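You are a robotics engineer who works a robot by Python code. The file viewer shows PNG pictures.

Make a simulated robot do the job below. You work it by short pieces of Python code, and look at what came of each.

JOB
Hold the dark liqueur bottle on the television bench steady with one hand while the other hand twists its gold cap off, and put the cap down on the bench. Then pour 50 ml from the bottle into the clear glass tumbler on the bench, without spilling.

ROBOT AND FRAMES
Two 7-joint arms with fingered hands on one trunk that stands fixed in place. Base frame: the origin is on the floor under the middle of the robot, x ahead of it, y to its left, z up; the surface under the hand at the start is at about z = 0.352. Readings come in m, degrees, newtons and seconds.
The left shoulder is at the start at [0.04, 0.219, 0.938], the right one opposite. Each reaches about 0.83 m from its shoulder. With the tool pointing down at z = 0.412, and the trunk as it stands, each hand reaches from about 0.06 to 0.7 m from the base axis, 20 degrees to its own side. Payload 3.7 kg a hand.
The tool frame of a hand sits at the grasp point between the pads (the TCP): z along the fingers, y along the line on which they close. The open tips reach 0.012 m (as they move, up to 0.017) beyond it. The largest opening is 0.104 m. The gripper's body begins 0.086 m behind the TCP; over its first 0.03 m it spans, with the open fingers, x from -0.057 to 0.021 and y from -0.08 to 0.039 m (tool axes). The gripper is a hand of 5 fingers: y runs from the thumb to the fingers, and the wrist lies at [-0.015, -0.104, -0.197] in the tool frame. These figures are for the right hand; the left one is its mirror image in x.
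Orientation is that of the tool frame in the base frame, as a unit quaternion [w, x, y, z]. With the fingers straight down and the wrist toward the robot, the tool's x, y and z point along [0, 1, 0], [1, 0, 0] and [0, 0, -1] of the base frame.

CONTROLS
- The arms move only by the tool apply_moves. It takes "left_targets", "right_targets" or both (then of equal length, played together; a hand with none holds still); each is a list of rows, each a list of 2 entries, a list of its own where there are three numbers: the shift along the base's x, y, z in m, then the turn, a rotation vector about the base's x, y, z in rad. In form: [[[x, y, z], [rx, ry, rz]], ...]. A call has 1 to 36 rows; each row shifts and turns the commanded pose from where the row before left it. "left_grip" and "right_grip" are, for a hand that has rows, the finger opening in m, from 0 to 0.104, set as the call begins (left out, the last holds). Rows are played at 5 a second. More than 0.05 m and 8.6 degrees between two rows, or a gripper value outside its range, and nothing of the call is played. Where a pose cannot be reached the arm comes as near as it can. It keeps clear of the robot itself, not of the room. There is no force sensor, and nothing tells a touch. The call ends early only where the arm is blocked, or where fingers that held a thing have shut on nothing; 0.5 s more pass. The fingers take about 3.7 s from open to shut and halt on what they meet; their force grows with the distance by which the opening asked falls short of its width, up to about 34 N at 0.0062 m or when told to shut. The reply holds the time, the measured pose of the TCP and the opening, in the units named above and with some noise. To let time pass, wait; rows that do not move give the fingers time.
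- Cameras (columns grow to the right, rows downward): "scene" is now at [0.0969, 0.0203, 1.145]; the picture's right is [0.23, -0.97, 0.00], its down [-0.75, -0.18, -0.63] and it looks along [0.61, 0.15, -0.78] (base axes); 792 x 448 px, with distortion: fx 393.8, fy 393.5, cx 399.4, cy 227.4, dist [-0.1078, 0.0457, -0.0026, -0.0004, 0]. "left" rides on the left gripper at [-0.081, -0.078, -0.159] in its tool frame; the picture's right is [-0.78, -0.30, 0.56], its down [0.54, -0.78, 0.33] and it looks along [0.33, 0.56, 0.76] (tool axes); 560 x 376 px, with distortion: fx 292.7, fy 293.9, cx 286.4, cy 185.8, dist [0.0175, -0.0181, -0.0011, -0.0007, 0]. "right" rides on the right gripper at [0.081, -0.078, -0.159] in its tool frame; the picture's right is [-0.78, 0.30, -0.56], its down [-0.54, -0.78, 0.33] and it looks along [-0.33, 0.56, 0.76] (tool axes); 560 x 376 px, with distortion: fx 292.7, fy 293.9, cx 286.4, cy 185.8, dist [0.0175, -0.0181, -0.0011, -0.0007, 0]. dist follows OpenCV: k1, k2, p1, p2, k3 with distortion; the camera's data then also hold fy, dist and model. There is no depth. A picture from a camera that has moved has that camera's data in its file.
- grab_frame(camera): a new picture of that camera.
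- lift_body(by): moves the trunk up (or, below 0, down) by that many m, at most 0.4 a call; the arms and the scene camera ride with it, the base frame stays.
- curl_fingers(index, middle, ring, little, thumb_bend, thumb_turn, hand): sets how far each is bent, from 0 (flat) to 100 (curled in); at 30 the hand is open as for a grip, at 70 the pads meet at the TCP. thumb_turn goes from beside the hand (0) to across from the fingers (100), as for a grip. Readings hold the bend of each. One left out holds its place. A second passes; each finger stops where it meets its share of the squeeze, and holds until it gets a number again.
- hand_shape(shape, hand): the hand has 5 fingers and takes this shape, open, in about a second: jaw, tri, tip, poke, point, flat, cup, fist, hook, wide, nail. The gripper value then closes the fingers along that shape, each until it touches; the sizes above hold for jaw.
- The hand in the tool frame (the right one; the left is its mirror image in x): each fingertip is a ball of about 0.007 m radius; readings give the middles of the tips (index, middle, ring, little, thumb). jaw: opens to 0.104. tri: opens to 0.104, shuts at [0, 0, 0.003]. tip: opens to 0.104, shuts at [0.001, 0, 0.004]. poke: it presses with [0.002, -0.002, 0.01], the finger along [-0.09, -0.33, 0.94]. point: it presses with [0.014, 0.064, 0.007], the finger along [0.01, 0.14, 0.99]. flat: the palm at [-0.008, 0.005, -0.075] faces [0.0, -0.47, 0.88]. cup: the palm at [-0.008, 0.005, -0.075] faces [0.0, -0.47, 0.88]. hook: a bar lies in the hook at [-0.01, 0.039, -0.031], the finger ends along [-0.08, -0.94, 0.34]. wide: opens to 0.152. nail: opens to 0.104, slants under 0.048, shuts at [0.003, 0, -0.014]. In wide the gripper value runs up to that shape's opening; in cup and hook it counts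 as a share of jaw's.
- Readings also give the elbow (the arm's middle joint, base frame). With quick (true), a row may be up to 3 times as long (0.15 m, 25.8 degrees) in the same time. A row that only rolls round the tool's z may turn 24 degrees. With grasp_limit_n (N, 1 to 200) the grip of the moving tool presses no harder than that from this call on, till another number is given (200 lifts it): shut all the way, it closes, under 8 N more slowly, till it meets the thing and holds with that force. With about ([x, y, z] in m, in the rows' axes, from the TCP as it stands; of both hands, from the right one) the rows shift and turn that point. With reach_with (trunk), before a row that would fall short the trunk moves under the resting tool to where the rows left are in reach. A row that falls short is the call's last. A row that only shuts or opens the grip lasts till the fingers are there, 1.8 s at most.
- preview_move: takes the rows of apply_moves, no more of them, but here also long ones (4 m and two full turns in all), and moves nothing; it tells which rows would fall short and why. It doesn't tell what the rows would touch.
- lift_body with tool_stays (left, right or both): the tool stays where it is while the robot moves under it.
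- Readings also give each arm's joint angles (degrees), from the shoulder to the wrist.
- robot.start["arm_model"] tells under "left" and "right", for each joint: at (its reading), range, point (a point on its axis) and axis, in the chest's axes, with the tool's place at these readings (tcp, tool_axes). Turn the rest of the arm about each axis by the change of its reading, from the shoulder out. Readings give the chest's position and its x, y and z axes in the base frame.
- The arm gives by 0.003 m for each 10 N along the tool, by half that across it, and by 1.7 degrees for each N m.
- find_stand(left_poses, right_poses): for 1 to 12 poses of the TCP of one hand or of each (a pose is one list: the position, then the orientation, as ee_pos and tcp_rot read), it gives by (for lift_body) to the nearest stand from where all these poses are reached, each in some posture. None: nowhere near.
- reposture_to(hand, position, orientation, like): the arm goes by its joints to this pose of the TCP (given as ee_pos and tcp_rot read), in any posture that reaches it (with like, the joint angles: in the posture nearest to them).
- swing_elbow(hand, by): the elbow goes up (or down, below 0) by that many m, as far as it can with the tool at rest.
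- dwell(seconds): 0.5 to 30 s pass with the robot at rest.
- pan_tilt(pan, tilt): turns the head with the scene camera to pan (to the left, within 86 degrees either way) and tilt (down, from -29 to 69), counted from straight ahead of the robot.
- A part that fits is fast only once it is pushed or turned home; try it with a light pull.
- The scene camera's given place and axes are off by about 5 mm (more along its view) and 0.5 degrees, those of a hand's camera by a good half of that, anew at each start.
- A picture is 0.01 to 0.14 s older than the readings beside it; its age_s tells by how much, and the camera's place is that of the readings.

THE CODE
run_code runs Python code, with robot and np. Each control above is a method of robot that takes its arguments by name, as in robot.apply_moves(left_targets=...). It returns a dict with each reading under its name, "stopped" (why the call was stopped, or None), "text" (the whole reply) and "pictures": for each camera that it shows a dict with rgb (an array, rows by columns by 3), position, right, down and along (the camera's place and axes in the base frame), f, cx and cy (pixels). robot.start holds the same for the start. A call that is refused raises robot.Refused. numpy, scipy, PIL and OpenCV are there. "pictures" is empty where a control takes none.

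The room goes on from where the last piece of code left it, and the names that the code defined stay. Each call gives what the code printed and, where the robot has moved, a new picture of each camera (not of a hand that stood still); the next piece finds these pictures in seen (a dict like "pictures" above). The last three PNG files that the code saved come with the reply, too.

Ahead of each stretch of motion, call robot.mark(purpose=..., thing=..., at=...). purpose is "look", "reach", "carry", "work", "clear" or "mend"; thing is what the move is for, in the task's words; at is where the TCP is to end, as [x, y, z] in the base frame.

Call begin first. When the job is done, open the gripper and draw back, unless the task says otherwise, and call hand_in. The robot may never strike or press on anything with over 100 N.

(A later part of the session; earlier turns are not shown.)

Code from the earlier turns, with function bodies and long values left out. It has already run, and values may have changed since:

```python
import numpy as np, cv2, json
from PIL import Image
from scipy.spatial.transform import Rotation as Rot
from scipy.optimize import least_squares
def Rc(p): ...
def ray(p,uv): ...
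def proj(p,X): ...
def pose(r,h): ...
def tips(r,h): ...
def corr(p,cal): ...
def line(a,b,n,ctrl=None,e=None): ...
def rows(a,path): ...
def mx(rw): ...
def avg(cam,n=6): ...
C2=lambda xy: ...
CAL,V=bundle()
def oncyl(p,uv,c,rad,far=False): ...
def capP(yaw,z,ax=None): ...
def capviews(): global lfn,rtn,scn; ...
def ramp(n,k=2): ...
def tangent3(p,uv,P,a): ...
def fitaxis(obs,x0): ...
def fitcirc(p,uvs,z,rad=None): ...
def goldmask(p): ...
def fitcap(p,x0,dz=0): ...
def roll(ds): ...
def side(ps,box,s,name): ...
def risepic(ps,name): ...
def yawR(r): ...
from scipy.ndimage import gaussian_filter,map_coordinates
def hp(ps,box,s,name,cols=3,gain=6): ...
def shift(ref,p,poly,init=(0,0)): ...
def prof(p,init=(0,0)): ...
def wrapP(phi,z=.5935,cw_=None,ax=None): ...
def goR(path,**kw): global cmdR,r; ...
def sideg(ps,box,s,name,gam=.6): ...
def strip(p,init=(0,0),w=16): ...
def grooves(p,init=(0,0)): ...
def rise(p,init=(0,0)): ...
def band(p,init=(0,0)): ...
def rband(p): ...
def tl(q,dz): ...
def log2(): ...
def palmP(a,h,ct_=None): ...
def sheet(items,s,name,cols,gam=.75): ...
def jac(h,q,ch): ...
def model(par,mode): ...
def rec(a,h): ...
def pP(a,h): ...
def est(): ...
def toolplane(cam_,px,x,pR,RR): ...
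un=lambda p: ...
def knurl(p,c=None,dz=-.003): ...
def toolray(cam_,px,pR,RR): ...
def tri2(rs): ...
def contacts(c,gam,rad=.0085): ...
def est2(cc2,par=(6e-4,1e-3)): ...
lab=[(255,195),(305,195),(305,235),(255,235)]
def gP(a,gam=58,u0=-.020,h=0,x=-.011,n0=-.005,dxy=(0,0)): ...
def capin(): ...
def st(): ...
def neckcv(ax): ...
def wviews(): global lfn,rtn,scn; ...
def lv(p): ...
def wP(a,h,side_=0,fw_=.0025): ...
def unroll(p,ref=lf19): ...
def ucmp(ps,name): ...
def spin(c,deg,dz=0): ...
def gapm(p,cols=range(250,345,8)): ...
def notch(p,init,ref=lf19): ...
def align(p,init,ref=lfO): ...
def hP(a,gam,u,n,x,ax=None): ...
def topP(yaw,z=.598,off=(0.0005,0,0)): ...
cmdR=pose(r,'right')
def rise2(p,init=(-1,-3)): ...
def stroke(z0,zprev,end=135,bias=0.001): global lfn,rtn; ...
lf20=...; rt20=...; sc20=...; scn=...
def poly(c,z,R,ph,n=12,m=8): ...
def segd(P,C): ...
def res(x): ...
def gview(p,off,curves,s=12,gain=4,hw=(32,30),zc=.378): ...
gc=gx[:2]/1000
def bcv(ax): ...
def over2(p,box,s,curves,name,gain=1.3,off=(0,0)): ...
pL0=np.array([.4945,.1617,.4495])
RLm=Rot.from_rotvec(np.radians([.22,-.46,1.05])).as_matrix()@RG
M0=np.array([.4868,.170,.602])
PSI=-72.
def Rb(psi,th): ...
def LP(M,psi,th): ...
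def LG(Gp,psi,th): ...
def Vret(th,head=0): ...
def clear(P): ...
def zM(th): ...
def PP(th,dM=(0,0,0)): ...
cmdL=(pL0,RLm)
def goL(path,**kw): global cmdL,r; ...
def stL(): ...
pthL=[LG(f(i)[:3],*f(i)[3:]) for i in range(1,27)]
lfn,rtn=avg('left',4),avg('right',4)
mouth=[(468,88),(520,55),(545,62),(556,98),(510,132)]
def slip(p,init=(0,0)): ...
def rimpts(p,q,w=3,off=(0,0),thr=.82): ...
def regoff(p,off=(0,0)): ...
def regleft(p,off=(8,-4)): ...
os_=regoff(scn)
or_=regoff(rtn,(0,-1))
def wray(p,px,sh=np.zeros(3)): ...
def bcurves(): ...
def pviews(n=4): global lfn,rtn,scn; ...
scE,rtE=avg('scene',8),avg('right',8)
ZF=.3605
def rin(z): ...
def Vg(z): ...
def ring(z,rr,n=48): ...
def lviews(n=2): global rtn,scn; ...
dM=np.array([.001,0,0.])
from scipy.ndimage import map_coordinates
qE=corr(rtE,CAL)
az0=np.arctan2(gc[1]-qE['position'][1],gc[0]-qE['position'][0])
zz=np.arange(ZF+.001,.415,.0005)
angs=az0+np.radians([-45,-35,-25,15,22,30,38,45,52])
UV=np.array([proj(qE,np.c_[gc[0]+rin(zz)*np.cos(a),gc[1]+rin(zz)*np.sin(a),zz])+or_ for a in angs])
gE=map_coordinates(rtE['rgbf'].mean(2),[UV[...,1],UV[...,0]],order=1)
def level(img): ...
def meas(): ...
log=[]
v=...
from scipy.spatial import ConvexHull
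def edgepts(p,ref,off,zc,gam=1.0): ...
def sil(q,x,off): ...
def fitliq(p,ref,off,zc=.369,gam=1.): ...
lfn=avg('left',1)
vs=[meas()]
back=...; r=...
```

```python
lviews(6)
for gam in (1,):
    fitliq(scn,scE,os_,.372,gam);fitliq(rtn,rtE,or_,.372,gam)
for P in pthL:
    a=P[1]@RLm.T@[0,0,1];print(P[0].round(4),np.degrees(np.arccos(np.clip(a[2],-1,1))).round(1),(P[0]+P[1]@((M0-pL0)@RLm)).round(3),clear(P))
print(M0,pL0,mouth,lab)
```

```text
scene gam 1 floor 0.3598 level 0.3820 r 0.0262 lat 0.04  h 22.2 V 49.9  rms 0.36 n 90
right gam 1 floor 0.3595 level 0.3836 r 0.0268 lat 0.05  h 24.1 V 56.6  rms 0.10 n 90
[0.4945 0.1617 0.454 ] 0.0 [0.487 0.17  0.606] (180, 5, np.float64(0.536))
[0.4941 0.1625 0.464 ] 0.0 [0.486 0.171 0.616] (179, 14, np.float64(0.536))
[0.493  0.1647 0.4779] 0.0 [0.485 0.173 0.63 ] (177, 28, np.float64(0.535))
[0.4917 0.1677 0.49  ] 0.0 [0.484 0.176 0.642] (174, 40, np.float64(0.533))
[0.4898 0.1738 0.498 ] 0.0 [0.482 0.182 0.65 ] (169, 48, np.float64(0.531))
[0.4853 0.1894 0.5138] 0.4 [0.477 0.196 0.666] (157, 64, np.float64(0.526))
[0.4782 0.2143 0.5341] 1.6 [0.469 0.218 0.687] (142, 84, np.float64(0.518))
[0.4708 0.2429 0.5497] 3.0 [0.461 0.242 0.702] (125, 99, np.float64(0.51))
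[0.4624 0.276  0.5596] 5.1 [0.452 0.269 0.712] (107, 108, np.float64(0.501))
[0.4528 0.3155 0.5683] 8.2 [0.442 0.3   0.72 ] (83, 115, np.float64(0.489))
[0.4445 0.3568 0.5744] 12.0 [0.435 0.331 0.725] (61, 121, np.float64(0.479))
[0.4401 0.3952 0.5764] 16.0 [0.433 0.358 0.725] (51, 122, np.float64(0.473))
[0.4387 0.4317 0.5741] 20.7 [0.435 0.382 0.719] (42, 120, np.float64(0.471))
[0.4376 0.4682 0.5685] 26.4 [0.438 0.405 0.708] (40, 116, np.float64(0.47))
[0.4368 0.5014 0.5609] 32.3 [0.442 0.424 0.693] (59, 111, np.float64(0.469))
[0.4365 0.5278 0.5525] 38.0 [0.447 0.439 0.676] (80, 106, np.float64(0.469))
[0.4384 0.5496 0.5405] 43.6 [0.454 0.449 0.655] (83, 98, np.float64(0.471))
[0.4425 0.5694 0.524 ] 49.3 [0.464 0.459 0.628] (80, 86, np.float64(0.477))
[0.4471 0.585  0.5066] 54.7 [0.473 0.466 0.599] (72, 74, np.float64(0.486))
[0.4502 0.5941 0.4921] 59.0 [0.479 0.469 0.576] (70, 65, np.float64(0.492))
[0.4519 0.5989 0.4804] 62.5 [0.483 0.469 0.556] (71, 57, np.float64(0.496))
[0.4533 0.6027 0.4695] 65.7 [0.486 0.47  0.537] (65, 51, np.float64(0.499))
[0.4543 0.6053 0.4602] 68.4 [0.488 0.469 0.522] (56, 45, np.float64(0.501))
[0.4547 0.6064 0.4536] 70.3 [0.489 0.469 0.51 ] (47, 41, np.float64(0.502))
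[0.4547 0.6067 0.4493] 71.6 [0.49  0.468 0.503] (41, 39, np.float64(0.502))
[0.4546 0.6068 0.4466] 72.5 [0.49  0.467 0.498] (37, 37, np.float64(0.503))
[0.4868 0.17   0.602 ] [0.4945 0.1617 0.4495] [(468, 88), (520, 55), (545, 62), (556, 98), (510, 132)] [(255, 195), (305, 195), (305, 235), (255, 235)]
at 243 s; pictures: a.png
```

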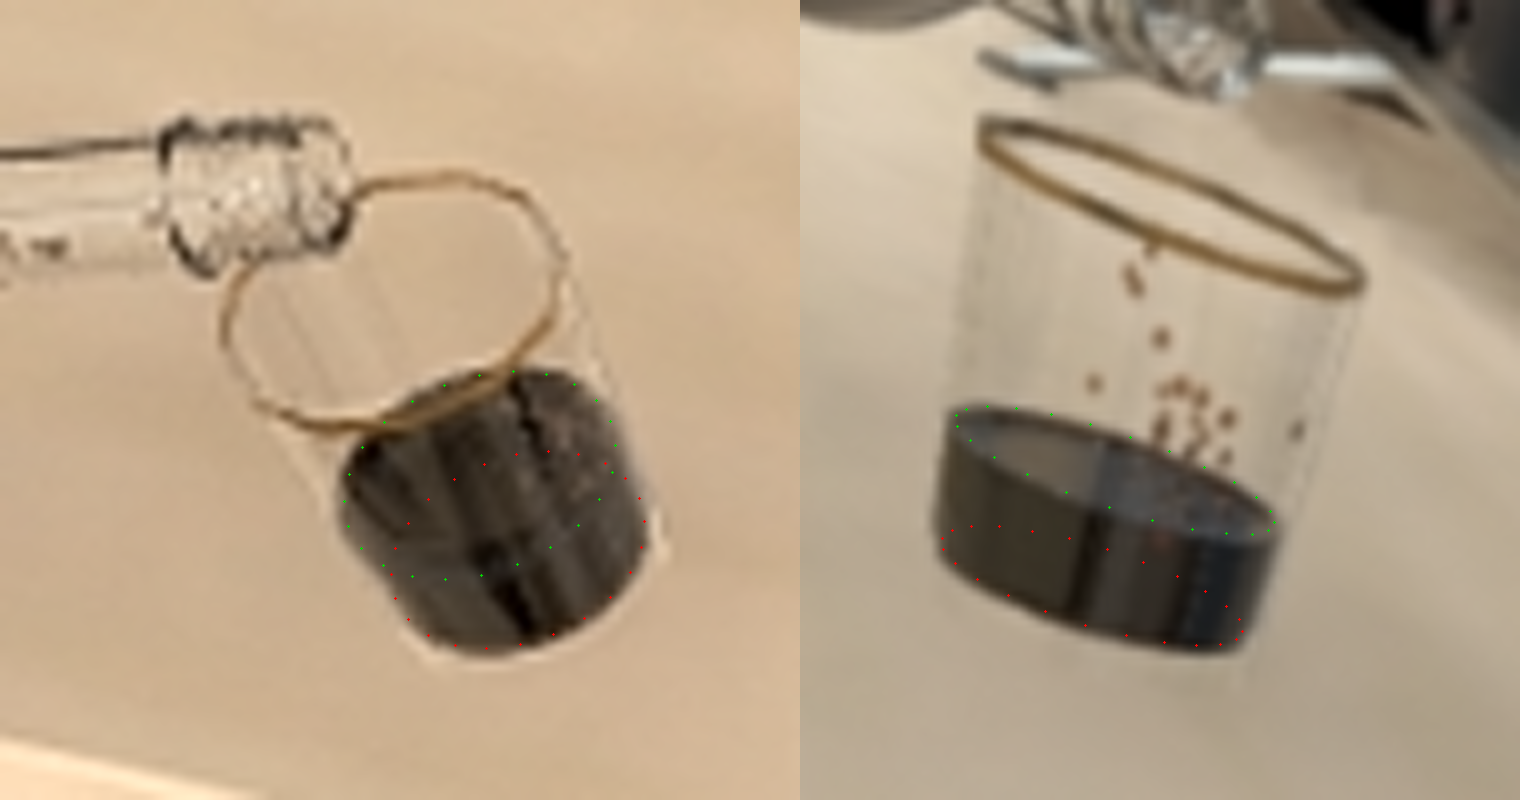

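```python
up=np.array([0,0,.005])
bk=[LP([x,y,z],PSI,t) for t,x,y,z in [(88.3,.4907,.467,.4655),(85.8,.4905,.467,.473),(82,.490,.467,.485),(77.3,.489,.467,.501),(72,.487,.468,.522),(66.3,.484,.469,.548),(60.5,.480,.468,.576)]]
bk+=[(P[0]+up,P[1]) for P in pthL[18:3:-1]]
bk+=[(np.array([.4925,.1645,.492]),RLm),(np.array([.494,.160,.482]),RLm),(np.array([.4945,.159,.476]),RLm)]
rw=rows(cmdL,bk)
for P,w in zip(bk,rw): print(P[0].round(4),round(np.linalg.norm(w[0]),4),np.degrees(np.linalg.norm(w[1])).round(1),clear(P))
print(robot.preview_move(left_targets=rw)['text'][:600])
print(cmdR[0],pose(r,'right')[0],tips(r,'right') if tips.__code__.co_argcount>=2 else '')
```

```text
[0.453  0.6148 0.4553] 0.0007 1.2 (15, 58, np.float64(0.504))
[0.4529 0.6143 0.4562] 0.001 2.5 (21, 58, np.float64(0.503))
[0.4529 0.6129 0.4581] 0.0024 3.8 (32, 60, np.float64(0.503))
[0.4527 0.6103 0.4619] 0.0046 4.7 (44, 60, np.float64(0.502))
[0.452  0.6073 0.4695] 0.0082 5.3 (60, 59, np.float64(0.5))
[0.4509 0.6027 0.4815] 0.0129 5.7 (74, 63, np.float64(0.497))
[0.4492 0.5946 0.496 ] 0.0166 5.8 (72, 70, np.float64(0.493))
[0.4471 0.585  0.5116] 0.0184 6.0 (75, 79, np.float64(0.486))
[0.4425 0.5694 0.529 ] 0.0238 5.4 (85, 91, np.float64(0.477))
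[0.4384 0.5496 0.5455] 0.0262 5.9 (87, 103, np.float64(0.471))
[0.4365 0.5278 0.5575] 0.0249 5.8 (83, 111, np.float64(0.469))
[0.4368 0.5014 0.5659] 0.0278 6.0 (61, 116, np.float64(0.469))
[0.4376 0.4682 0.5735] 0.034 6.3 (45, 121, np.float64(0.47))
[0.4387 0.4317 0.5791] 0.0369 6.1 (46, 125, np.float64(0.471))
[0.4401 0.3952 0.5814] 0.0366 5.4 (56, 127, np.float64(0.473))
[0.4445 0.3568 0.5794] 0.0387 5.1 (65, 126, np.float64(0.479))
[0.4528 0.3155 0.5733] 0.0426 5.1 (85, 120, np.float64(0.489))
[0.4624 0.276  0.5646] 0.0416 4.7 (111, 113, np.float64(0.501))
[0.4708 0.2429 0.5547] 0.0356 3.7 (127, 104, np.float64(0.51))
[0.4782 0.2143 0.5391] 0.0333 3.1 (144, 89, np.float64(0.518))
[0.4853 0.1894 0.5188] 0.033 2.7 (158, 69, np.float64(0.526))
[0.4898 0.1738 0.503 ] 0.0226 1.9 (169, 53, np.float64(0.531))
[0.4925 0.1645 0.492 ] 0.0147 1.0 (177, 42, np.float64(0.534))
[0.494 0.16  0.482] 0.0111 0.0 (181, 32, np.float64(0.535))
[0.4945 0.159  0.476 ] 0.0061 0.0 (182, 26, np.float64(0.536))
every row is in reach
left fingertips at the last pose, as now bent (base frame): [[0.524, 0.174, 0.48], [0.524, 0.174, 0.463], [0.522, 0.178, 0.446], [0.517, 0.189, 0.432], [0.464, 0.132, 0.475]]
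[0.5   0.035 0.43 ] [0.4973 0.0334 0.4305] [[ 0.5092  0.0594  0.4477]
 [ 0.5234  0.049   0.4443]
 [ 0.504  -0.0165  0.4648]
 [ 0.5104 -0.0274  0.4668]
 [ 0.4783  0.0151  0.4103]]
at 243 s; pictures: scene
```

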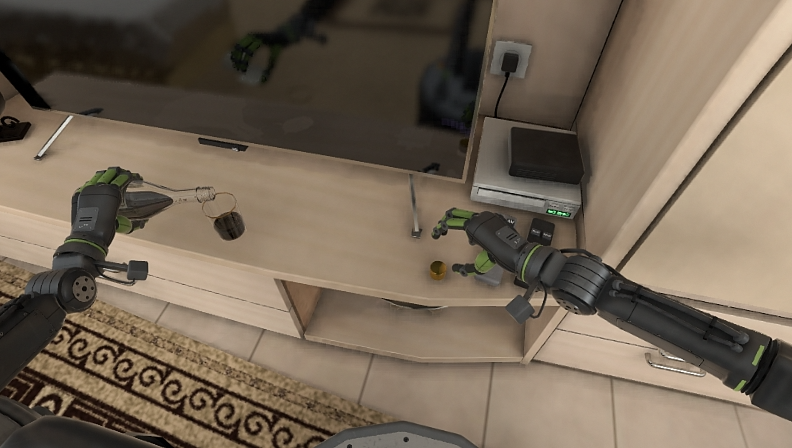

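```python
robot.mark(purpose='carry',thing='liqueur bottle back to its place on the bench',at=[.4945,.159,.4495])
goL(bk)
sc30,lf30,rt30=avg('scene',6),avg('left',4),avg('right',6)
slip(lf30,(-8,-13));slip(lf30,(0,0))
A=np.vstack([np.hstack([lf20['rgbf'],lf30['rgbf']]),np.hstack([rt20['rgbf'],rt30['rgbf']])])
Image.fromarray(cv2.resize(np.clip(A*1.25,0,255).astype(np.uint8),None,fx=1.6,fy=1.6,interpolation=cv2.INTER_CUBIC)).save('a.png')
Image.fromarray(np.hstack([over2(p,(290,130,470,310),5,[],None) for p in (sc20,sc30)])).save('b.png')
```

```text
248.8 None Lerr [ 1.  -1.  -0.6] [ 0.14  0.46 -0.05] tilt 0.48 M [0.489  0.1659 0.628 ] [50.0, 50.0, 50.0, 51.0, 48.0, 99.0] 0.056
    in hand: mouth [-11.3  -13.65] label [-1.38  1.67] low label [5.09 5.48]
    in hand: mouth [-11.3  -13.65] label [-1.38  1.67] low label [5.09 5.48]
at 249 s; pictures: scene, left, a.png, b.png
```

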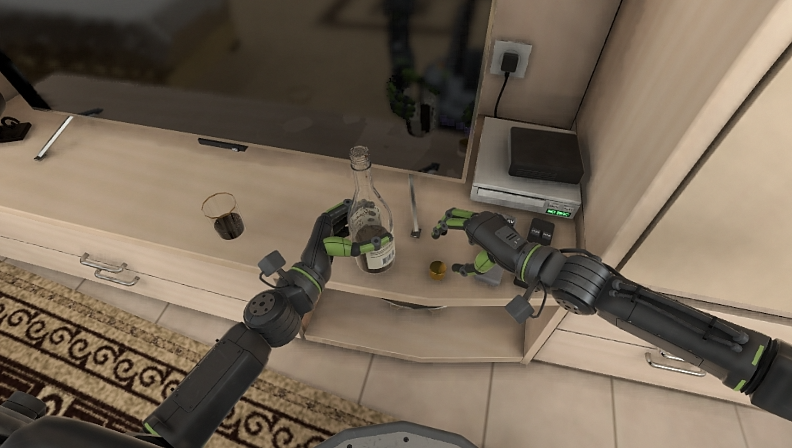

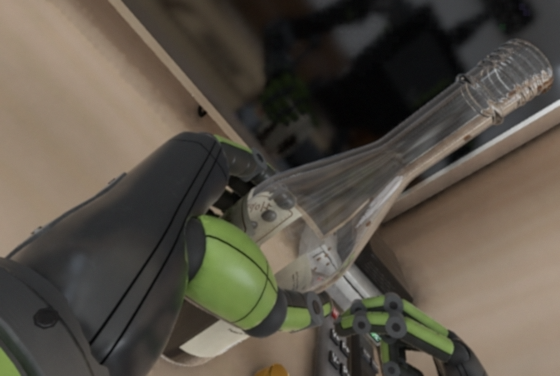

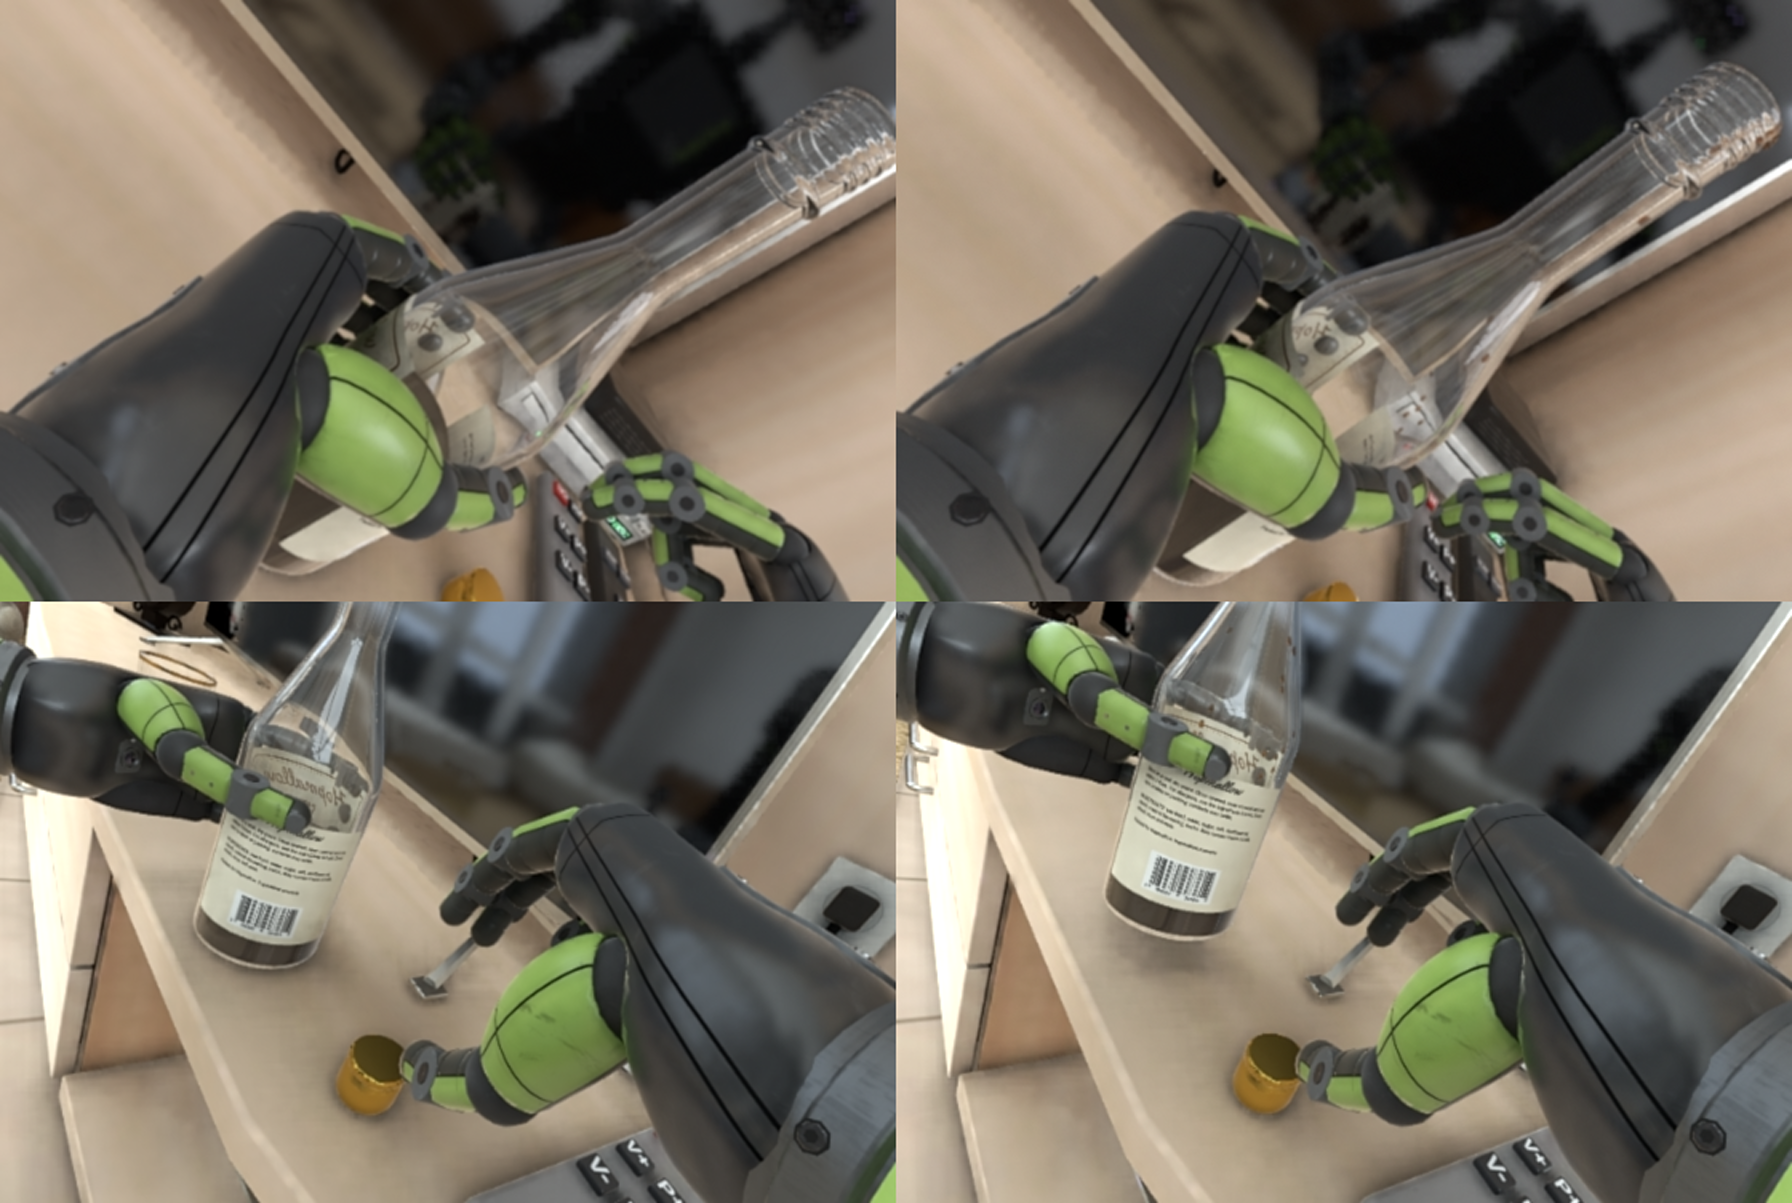

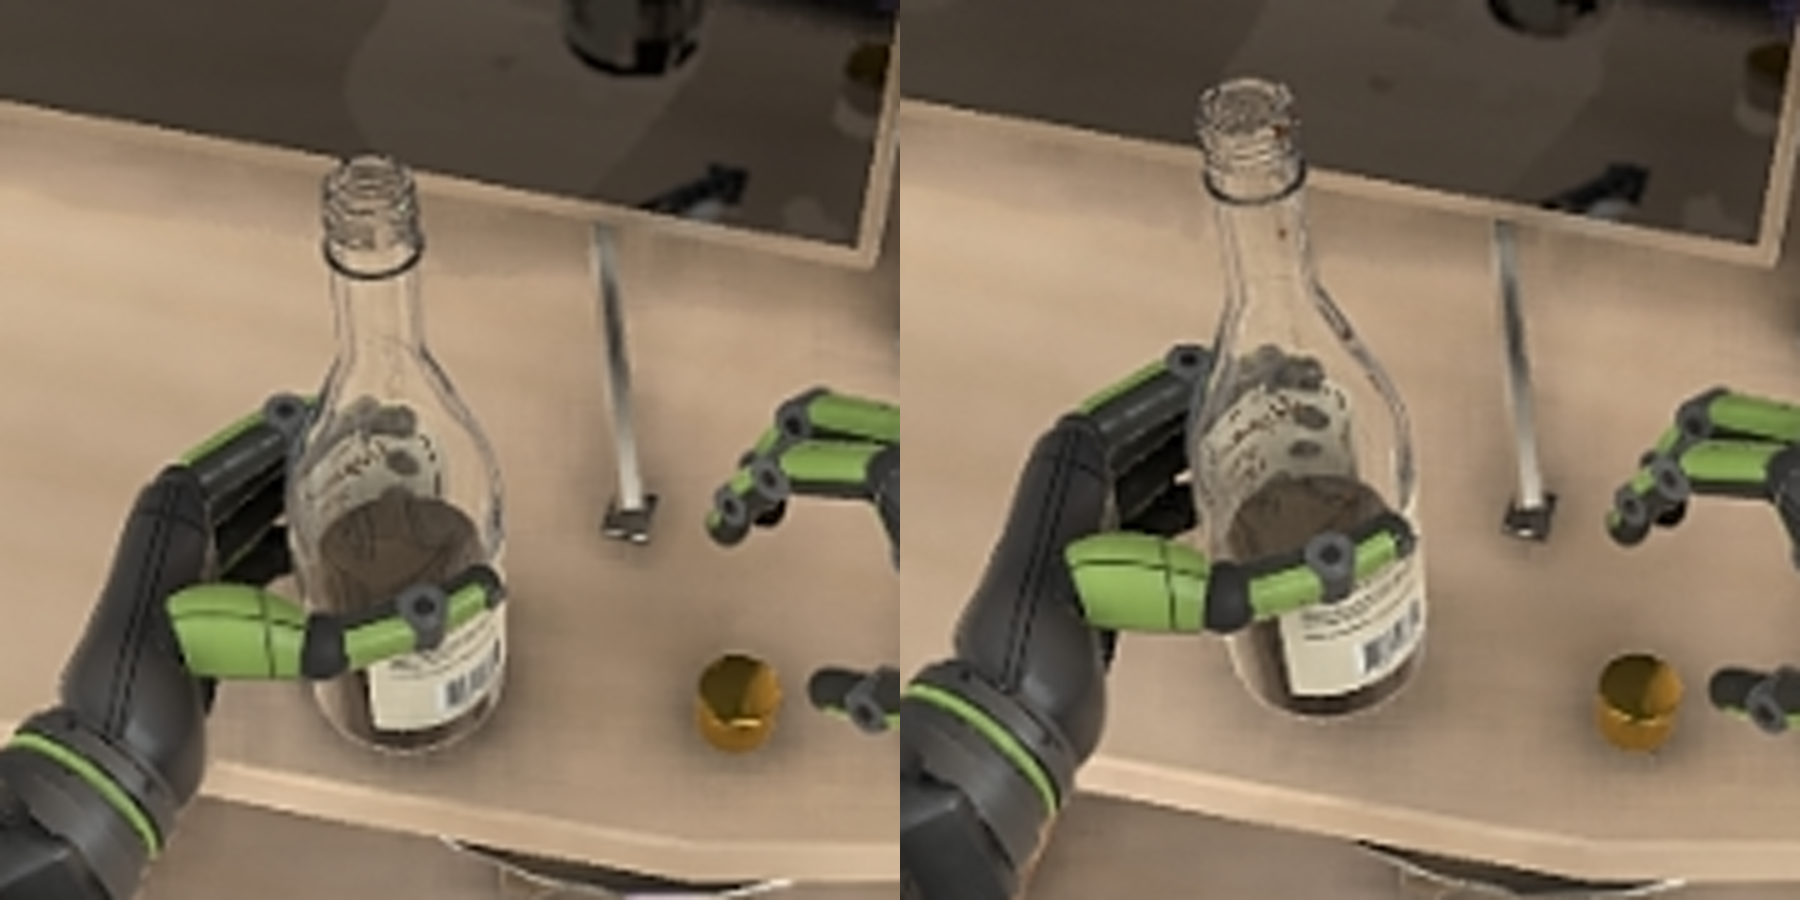

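```python
def tshift(ref,p,c,hw,init):
    ys,xs=np.mgrid[int(c[1]-hw[1]):int(c[1]+hw[1])+1,int(c[0]-hw[0]):int(c[0]+hw[0])+1];ys=ys.ravel();xs=xs.ravel();x=np.r_[init,1,0.]
    for sg in(1.2,.6):
        a0=gaussian_filter(ref['rgbf'].mean(2),sg)[ys,xs];a1=gaussian_filter(p['rgbf'].mean(2),sg)
        x=least_squares(lambda x:map_coordinates(a1,[ys+x[1],xs+x[0]],order=1)*x[2]+x[3]-a0,x+[.01,.01,0,0],loss='soft_l1',f_scale=3).x
    return x[:2]
def trian(obs):
    A=np.zeros((3,3));b=np.zeros(3)
    for p,uv in obs:
        o,d=ray(corr(p,CAL),uv);N=np.eye(3)-np.outer(d,d);A+=N;b+=N@o
    return np.linalg.solve(A,b)
for p,c in((sc20,'scene'),(lf20,'left'),(rt20,'right')): p['cam']=c
S=lambda x,y:np.array([x/5+290-.5,y/5+130-.5]);H=lambda x,y:np.array([x/1.6-.5,y/1.6-.5])
cs,cl,bs,br=S(372,243),H(785,177),S(472,675),H(265,313)
ds=[np.array([-18,-75])/5,tshift(lf20,lf30,cl,(22,26),(-11,-12)),tshift(sc20,sc30,bs,(7,7),(3.6,-7.8)),tshift(rt20,rt30,br,(26,18),(12,-24))];print(ds,tshift(sc20,sc30,S(372,262),(11,5),(-3.6,-15)))
C0=trian([(sc20,cs),(lf20,cl)]);C1=trian([(sc30,cs+ds[0]),(lf30,cl+ds[1])]);B0=trian([(sc20,bs),(rt20,br)]);B1=trian([(sc30,bs+ds[2]),(rt30,br+ds[3])])
print(C0,C1-C0,B0,B1-B0)
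base0=np.array([.4868,.170,.352])
def resb(x):
    R=Rot.from_rotvec(x[3:]).as_matrix();return np.r_[base0+x[:3]+R@(C0-base0)-C1,base0+x[:3]+R@(B0-base0)-B1,.05*x[5]]
f=least_squares(resb,np.zeros(6));print(f.x[:3].round(4),np.degrees(f.x[3:]).round(2),(f.fun*1e3).round(2));xb=f.x
r=robot.grab_frame(camera='left') if False else r
print('hand in ref pic',lf20['position'],'now',lf30['position'],np.degrees(Rot.from_matrix(Rc(lf30).T@Rc(lf20)).as_rotvec()))
```

```text
[array([ -3.6, -15. ]), array([-10.2152, -11.7998]), array([ 3.5059, -7.7274]), array([ 12.3366, -22.0791])] [ -4.2533 -14.8124]
[0.4841 0.1698 0.5796] [0.0035 0.0047 0.0235] [0.47   0.1406 0.388 ] [-0.0011 -0.0073  0.0276]
[-0.0021 -0.0098  0.0246] [-3.69  1.42  0.  ] [ 0.07  0.16  0.73 -0.07 -0.16 -0.73  0.  ]
hand in ref pic [0.3371 0.2428 0.5304] now [0.3393 0.24   0.5562] [0.2303 0.4193 0.0025]
at 249 s; pictures: none, as the robot has not moved
```

```python
b1=base0+xb[:3];Rcx=Rot.from_rotvec(-xb[3:]*.95).as_matrix();bt=np.array([.4868,.1655,.352-.0015])
dn=[]
for s,sz in [(.2,.08),(.55,.25),(.85,.48),(1,.68),(1,.83),(1,.93),(1,1)]:
    Rk=Rot.from_rotvec(-xb[3:]*.95*s).as_matrix();bb=b1+(bt-b1)*[s,s,sz];dn.append((bb+Rk@(cmdL[0]-b1),Rk@cmdL[1]))
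print(dn[-1][0],mx(rows(cmdL,dn)))
robot.mark(purpose='carry',thing='liqueur bottle, set down upright on the bench',at=[float(v) for v in dn[-1][0]])
goL(dn)
def bpose(n=5):
    global sc31,lf31,rt31,xb2
    sc31,lf31,rt31=avg('scene',n),avg('left',3),avg('right',n)
    d=[tshift(sc20,sc31,S(372,262),(11,5),(2,0)),tshift(sc20,sc31,bs,(7,7),(2,0)),tshift(rt20,rt31,br,(26,18),(2,2))];print(np.round(d,2))
    def res(x):
        R=Rot.from_rotvec(x[3:]).as_matrix();T=lambda X:base0+x[:3]+R@(X-base0)
        return np.r_[np.concatenate([(proj(corr(p1,CAL),T(X))-proj(corr(p0,CAL),X))[0]-dd for p0,p1,X,dd in((sc20,sc31,C0,d[0]),(sc20,sc31,B0,d[1]),(rt20,rt31,B0,d[2]))]),50*x[5]]
    f=least_squares(res,np.zeros(6));xb2=f.x;print('base',(base0+f.x[:3]).round(4),np.degrees(f.x[3:]).round(2),f.fun.round(2))
    Image.fromarray(np.hstack([over2(p,(90,0,290,260),4,[],None,1.2) for p in (rt20,rt31)])).save('a.png')
    Image.fromarray(np.hstack([over2(p,(290,130,470,310),5,[],None) for p in (sc20,sc31)])).save('b.png')
bpose();slip(lf31,(-11,-13))
```

```text
[0.4942 0.1582 0.4498] (np.float64(0.006060896617320686), np.float64(1.3157372992993288))
250.7 None Lerr [ 0.6 -1.6 -0.7] [ 0.14  0.3  -0.14] tilt 3.79 M [0.4843 0.1552 0.6017] [50.0, 50.0, 50.0, 51.0, 48.0, 98.0] 0.056
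[[3.04 0.29]
 [2.71 0.2 ]
 [2.74 2.87]]
base [0.4863 0.1646 0.3539] [ 0.04 -0.39 -0.  ] [ 0.    0.    0.01 -0.03 -0.01  0.01 -0.  ]
    in hand: mouth [-11.59 -14.6 ] label [-0.6   1.75] low label [7.08 4.73]
at 251 s; pictures: scene, left, a.png, b.png
```

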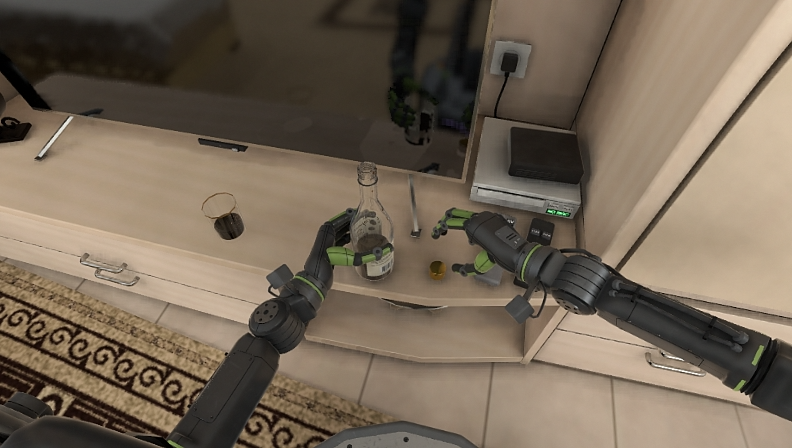

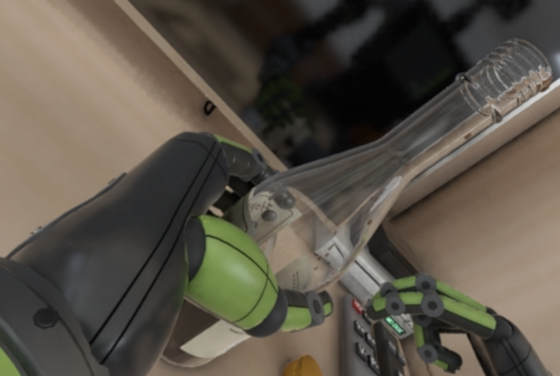

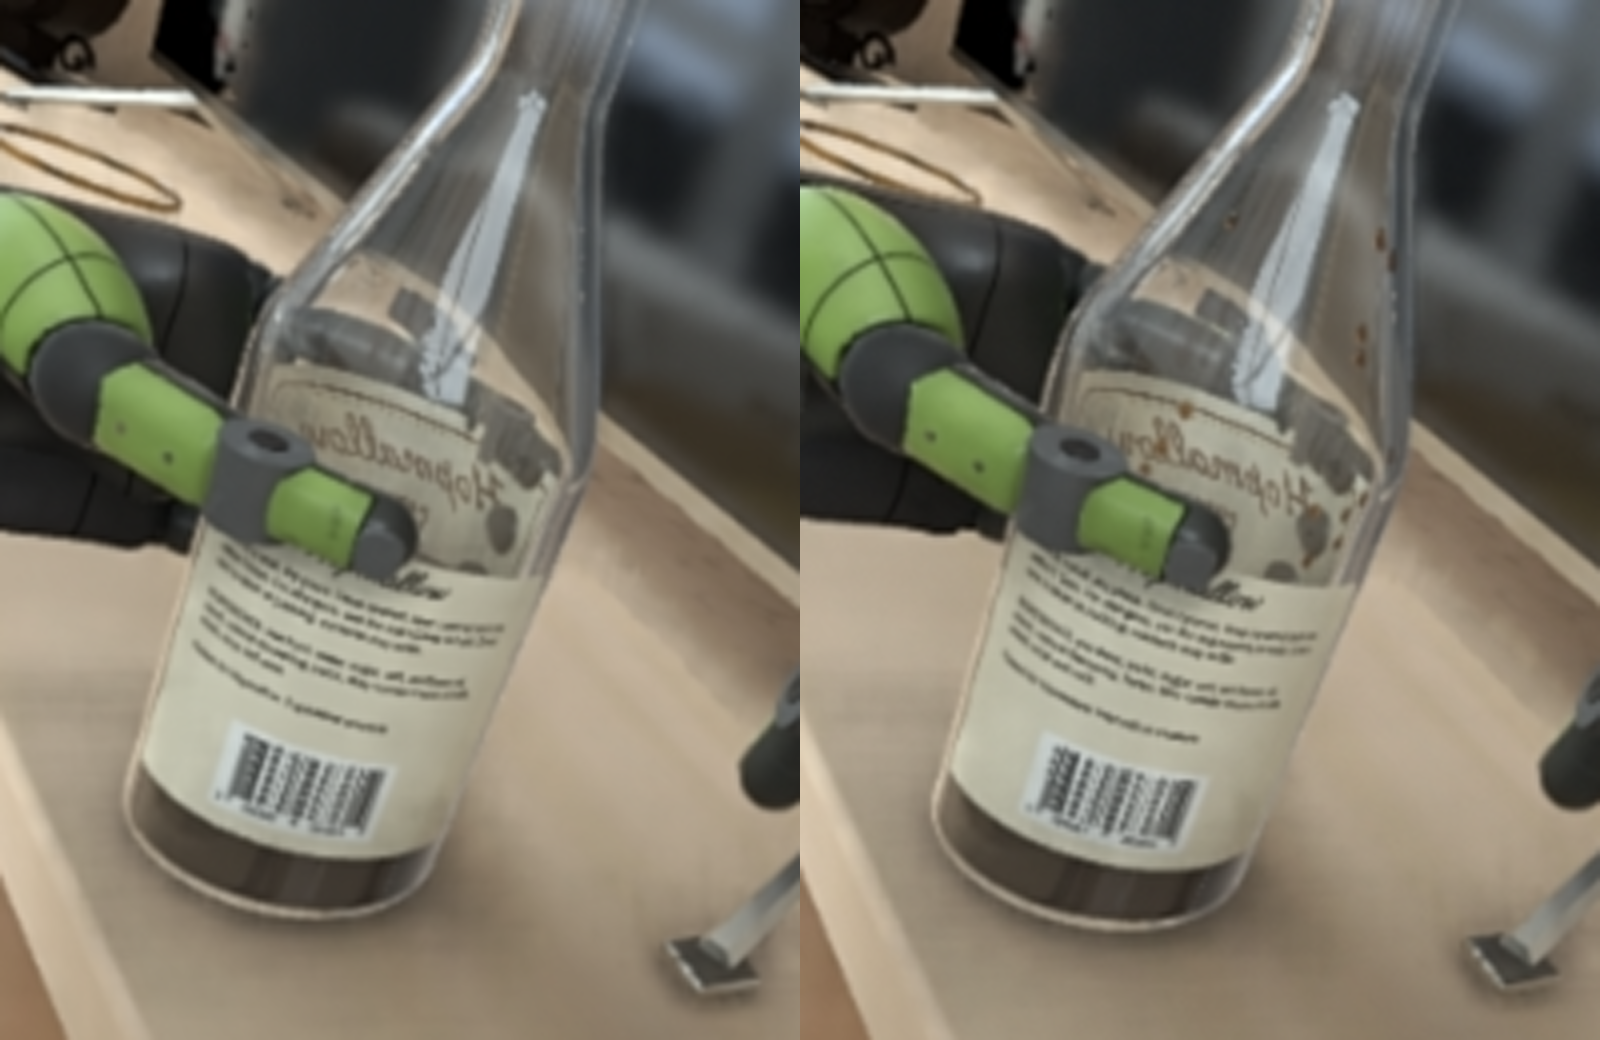

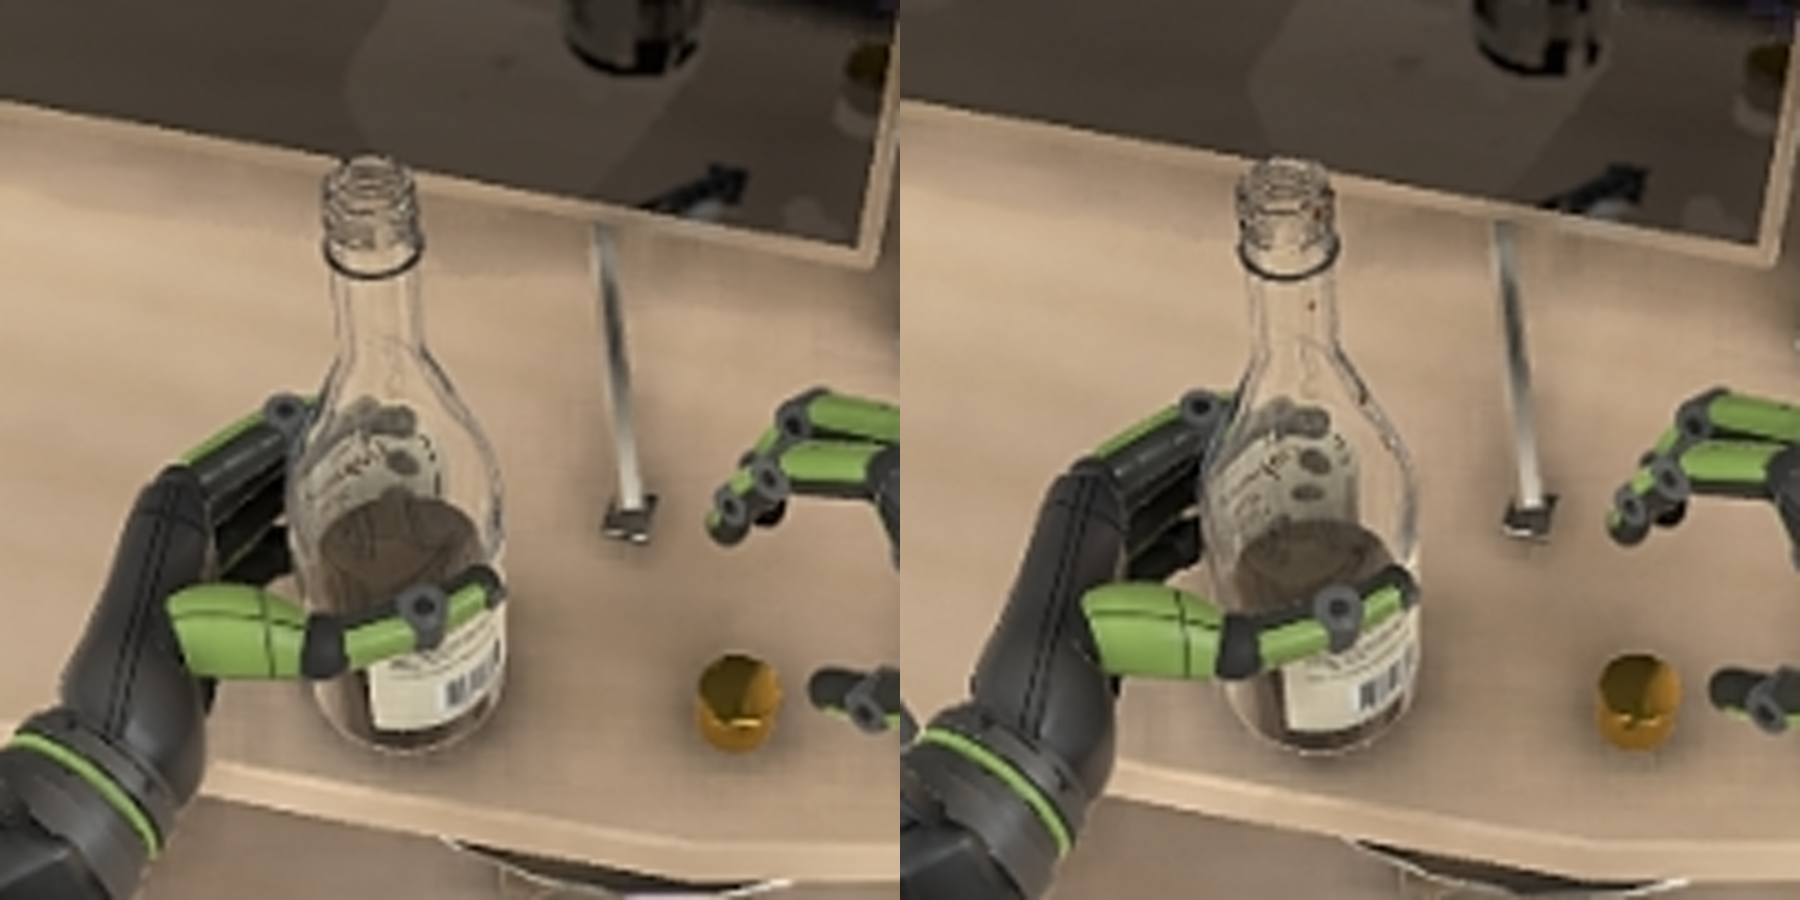

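```python
bgS=tshift(sc20,sc31,S(738,700),(12,12),(0,0));bgR=tshift(rt20,rt31,H(365,470),(22,28),(0,0));bgR2=tshift(rt20,rt31,H(430,385),(14,12),(0,0));print(bgS,bgR,bgR2)
d=[tshift(sc20,sc31,S(372,262),(11,5),(2,0))-bgS,tshift(sc20,sc31,bs,(7,7),(2,0))-bgS,tshift(rt20,rt31,br,(26,18),(2,2))-bgR]
def res(x):
    R=Rot.from_rotvec(x[3:]).as_matrix();T=lambda X:base0+x[:3]+R@(X-base0)
    return np.r_[np.concatenate([(proj(corr(p0,CAL),T(X))-proj(corr(p0,CAL),X))[0]-dd for p0,X,dd in((sc20,C0,d[0]),(sc20,B0,d[1]),(rt20,B0,d[2]))]),50*x[5]]
f=least_squares(res,np.zeros(6));print((base0+f.x[:3]).round(4),np.degrees(f.x[3:]).round(2));sh=f.x[:3]
q=corr(sc20,CAL)
def blevel(p,c,z0,off):
    u=proj(q,np.r_[c,z0])[0]+off;G=p['rgbf'].mean(2);P=[]
    for a in np.radians(np.arange(172,345,3)):
        s=np.arange(13,24,.1);uv=u+s[:,None]*[np.cos(a),np.sin(a)];g=gaussian_filter(map_coordinates(G,[uv[:,1],uv[:,0]],order=3),4,order=1);P.append(uv[np.argmax(g)])
    P=np.array(P);t=np.linspace(0,2*np.pi,90)
    def rs(x):
        E=ConvexHull(proj(q,np.c_[c[0]+x[1]*np.cos(t),c[1]+x[1]*np.sin(t),np.full(90,x[0])])+off+[x[2],0]).equations;return (P@E[:,:2].T+E[:,2]).max(1)
    f=least_squares(rs,[z0,.0325,0],loss='cauchy',f_scale=.25,x_scale=[.001,.001,1])
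    g=least_squares(lambda x:rs([x[0],.0305,x[1]]),[z0,0],loss='cauchy',f_scale=.25,x_scale=[.001,1]);print(f.x.round(4),np.median(abs(f.fun)).round(2),g.x.round(4));return P
P0=blevel(sc20,base0[:2],.42,np.zeros(2));P1=blevel(sc31,base0[:2]+sh[:2],.405,bgS)
ims=[]
for p,P in((sc20,P0),(sc31,P1)):
    a=over2(p,(340,205,405,290),12,[],None,1.5)
    for uv in P: cv2.circle(a,(int((uv[0]-340+.5)*12),int((uv[1]-205+.5)*12)),2,(255,0,0),-1)
    ims.append(a)
Image.fromarray(np.hstack(ims)).save('a.png')
```

```text
[ 0.034 -0.229] [ 0.2928 -0.9222] [ 0.3001 -0.6831]
[0.4874 0.1652 0.3514] [-0.14  0.02  0.  ]
[0.4218 0.0316 0.0006] 0.2 [0.4235 0.0159]
[ 0.4113  0.0298 -0.2417] 0.42 [ 0.41   -0.3037]
at 251 s; pictures: a.png
```

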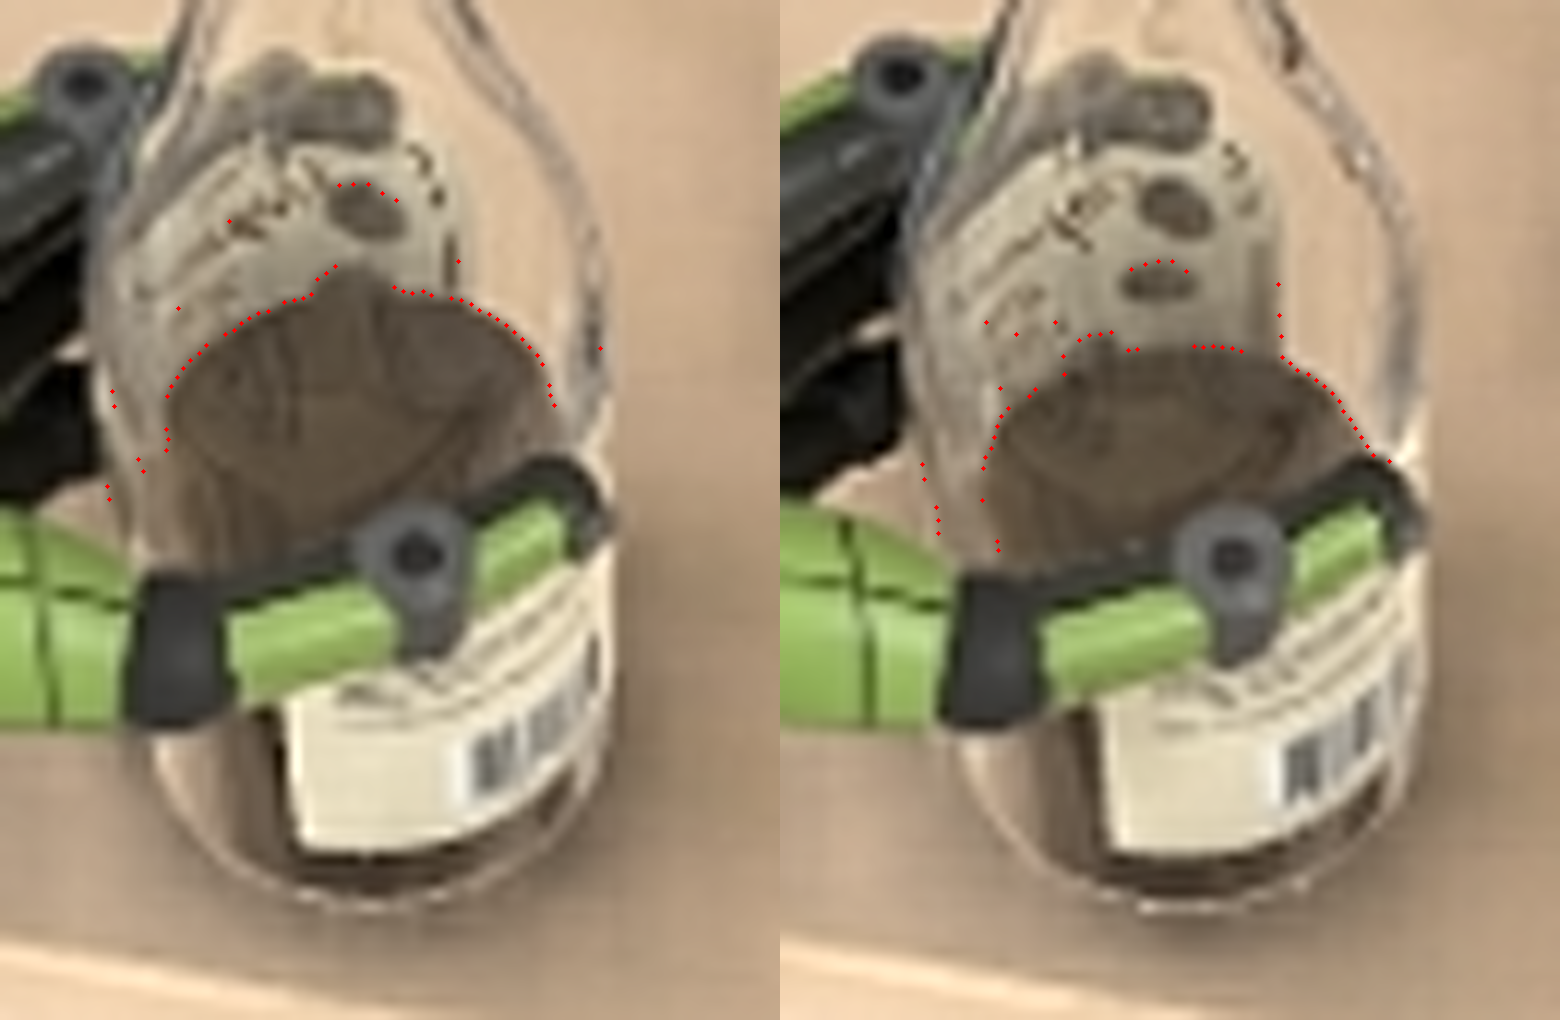

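```python
tz=cmdL[1][:,2];print(tz,cmdL[1].T@(np.r_[.4874,.1652,.45]-cmdL[0]))
pe=cmdL[0]-tz*.12+[-.035,0,.035];eL=(pe,cmdL[1]);eR=(cmdR[0]+[-.05,-.04,.06],cmdR[1])
wl=line(cmdL,eL,9,ctrl=cmdL[0]-tz*.11);wr=line(cmdR,eR,9)
print([ (cmdL[1].T@(P[0]-cmdL[0])).round(3).tolist() for P in wl],mx(rows(cmdL,wl)))
pv=robot.preview_move(left_targets=rows(cmdL,wl),right_targets=rows(cmdR,wr));print(pv['text'][:200])
robot.mark(purpose='clear',thing='liqueur bottle',at=[float(v) for v in pe])
goL([cmdL],left_grip=.104)
if r['left_finger_gap']>.095 and 'every row is in reach' in pv['text']:
    r=robot.apply_moves(left_targets=rows(cmdL,wl),right_targets=rows(cmdR,wr));cmdL,cmdR=eL,eR;print(r['stopped'],pose(r,'left')[0],pose(r,'right')[0])
sc32=avg('scene',8);over2(sc32,(170,130,490,310),5,[],'a.png',1.3);
```

```text
[ 0.5889 -0.8075 -0.0341] [ 0.     -0.0014 -0.0096]
[[-0.0, -0.0, -0.016], [-0.001, -0.001, -0.036], [-0.003, -0.002, -0.058], [-0.007, -0.005, -0.08], [-0.012, -0.008, -0.1], [-0.018, -0.013, -0.116], [-0.025, -0.018, -0.128], [-0.031, -0.022, -0.137], [-0.036, -0.026, -0.142]] (np.float64(0.022512170635534717), np.float64(1.1998330662051023e-14))
every row is in reach
left fingertips at the last pose, as now bent (base frame): [[0.419, 0.27, 0.494], [0.418, 0.271, 0.476], [0.417, 0.275, 0.46], [0.411, 0.288, 0.446], [0.358, 0.228, 0.487]]
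righ
253.0 None Lerr [ 0.1 -2.6 -3.1] [ 0.18  0.55 -0.09] tilt 3.77 M [0.4845 0.1541 0.5993] [30.0, 30.0, 30.0, 33.0, 35.0, 97.0] 0.0975
None [0.39   0.254  0.4857] [ 0.4467 -0.0054  0.4913]
at 256 s; pictures: scene, right, left, a.png
```

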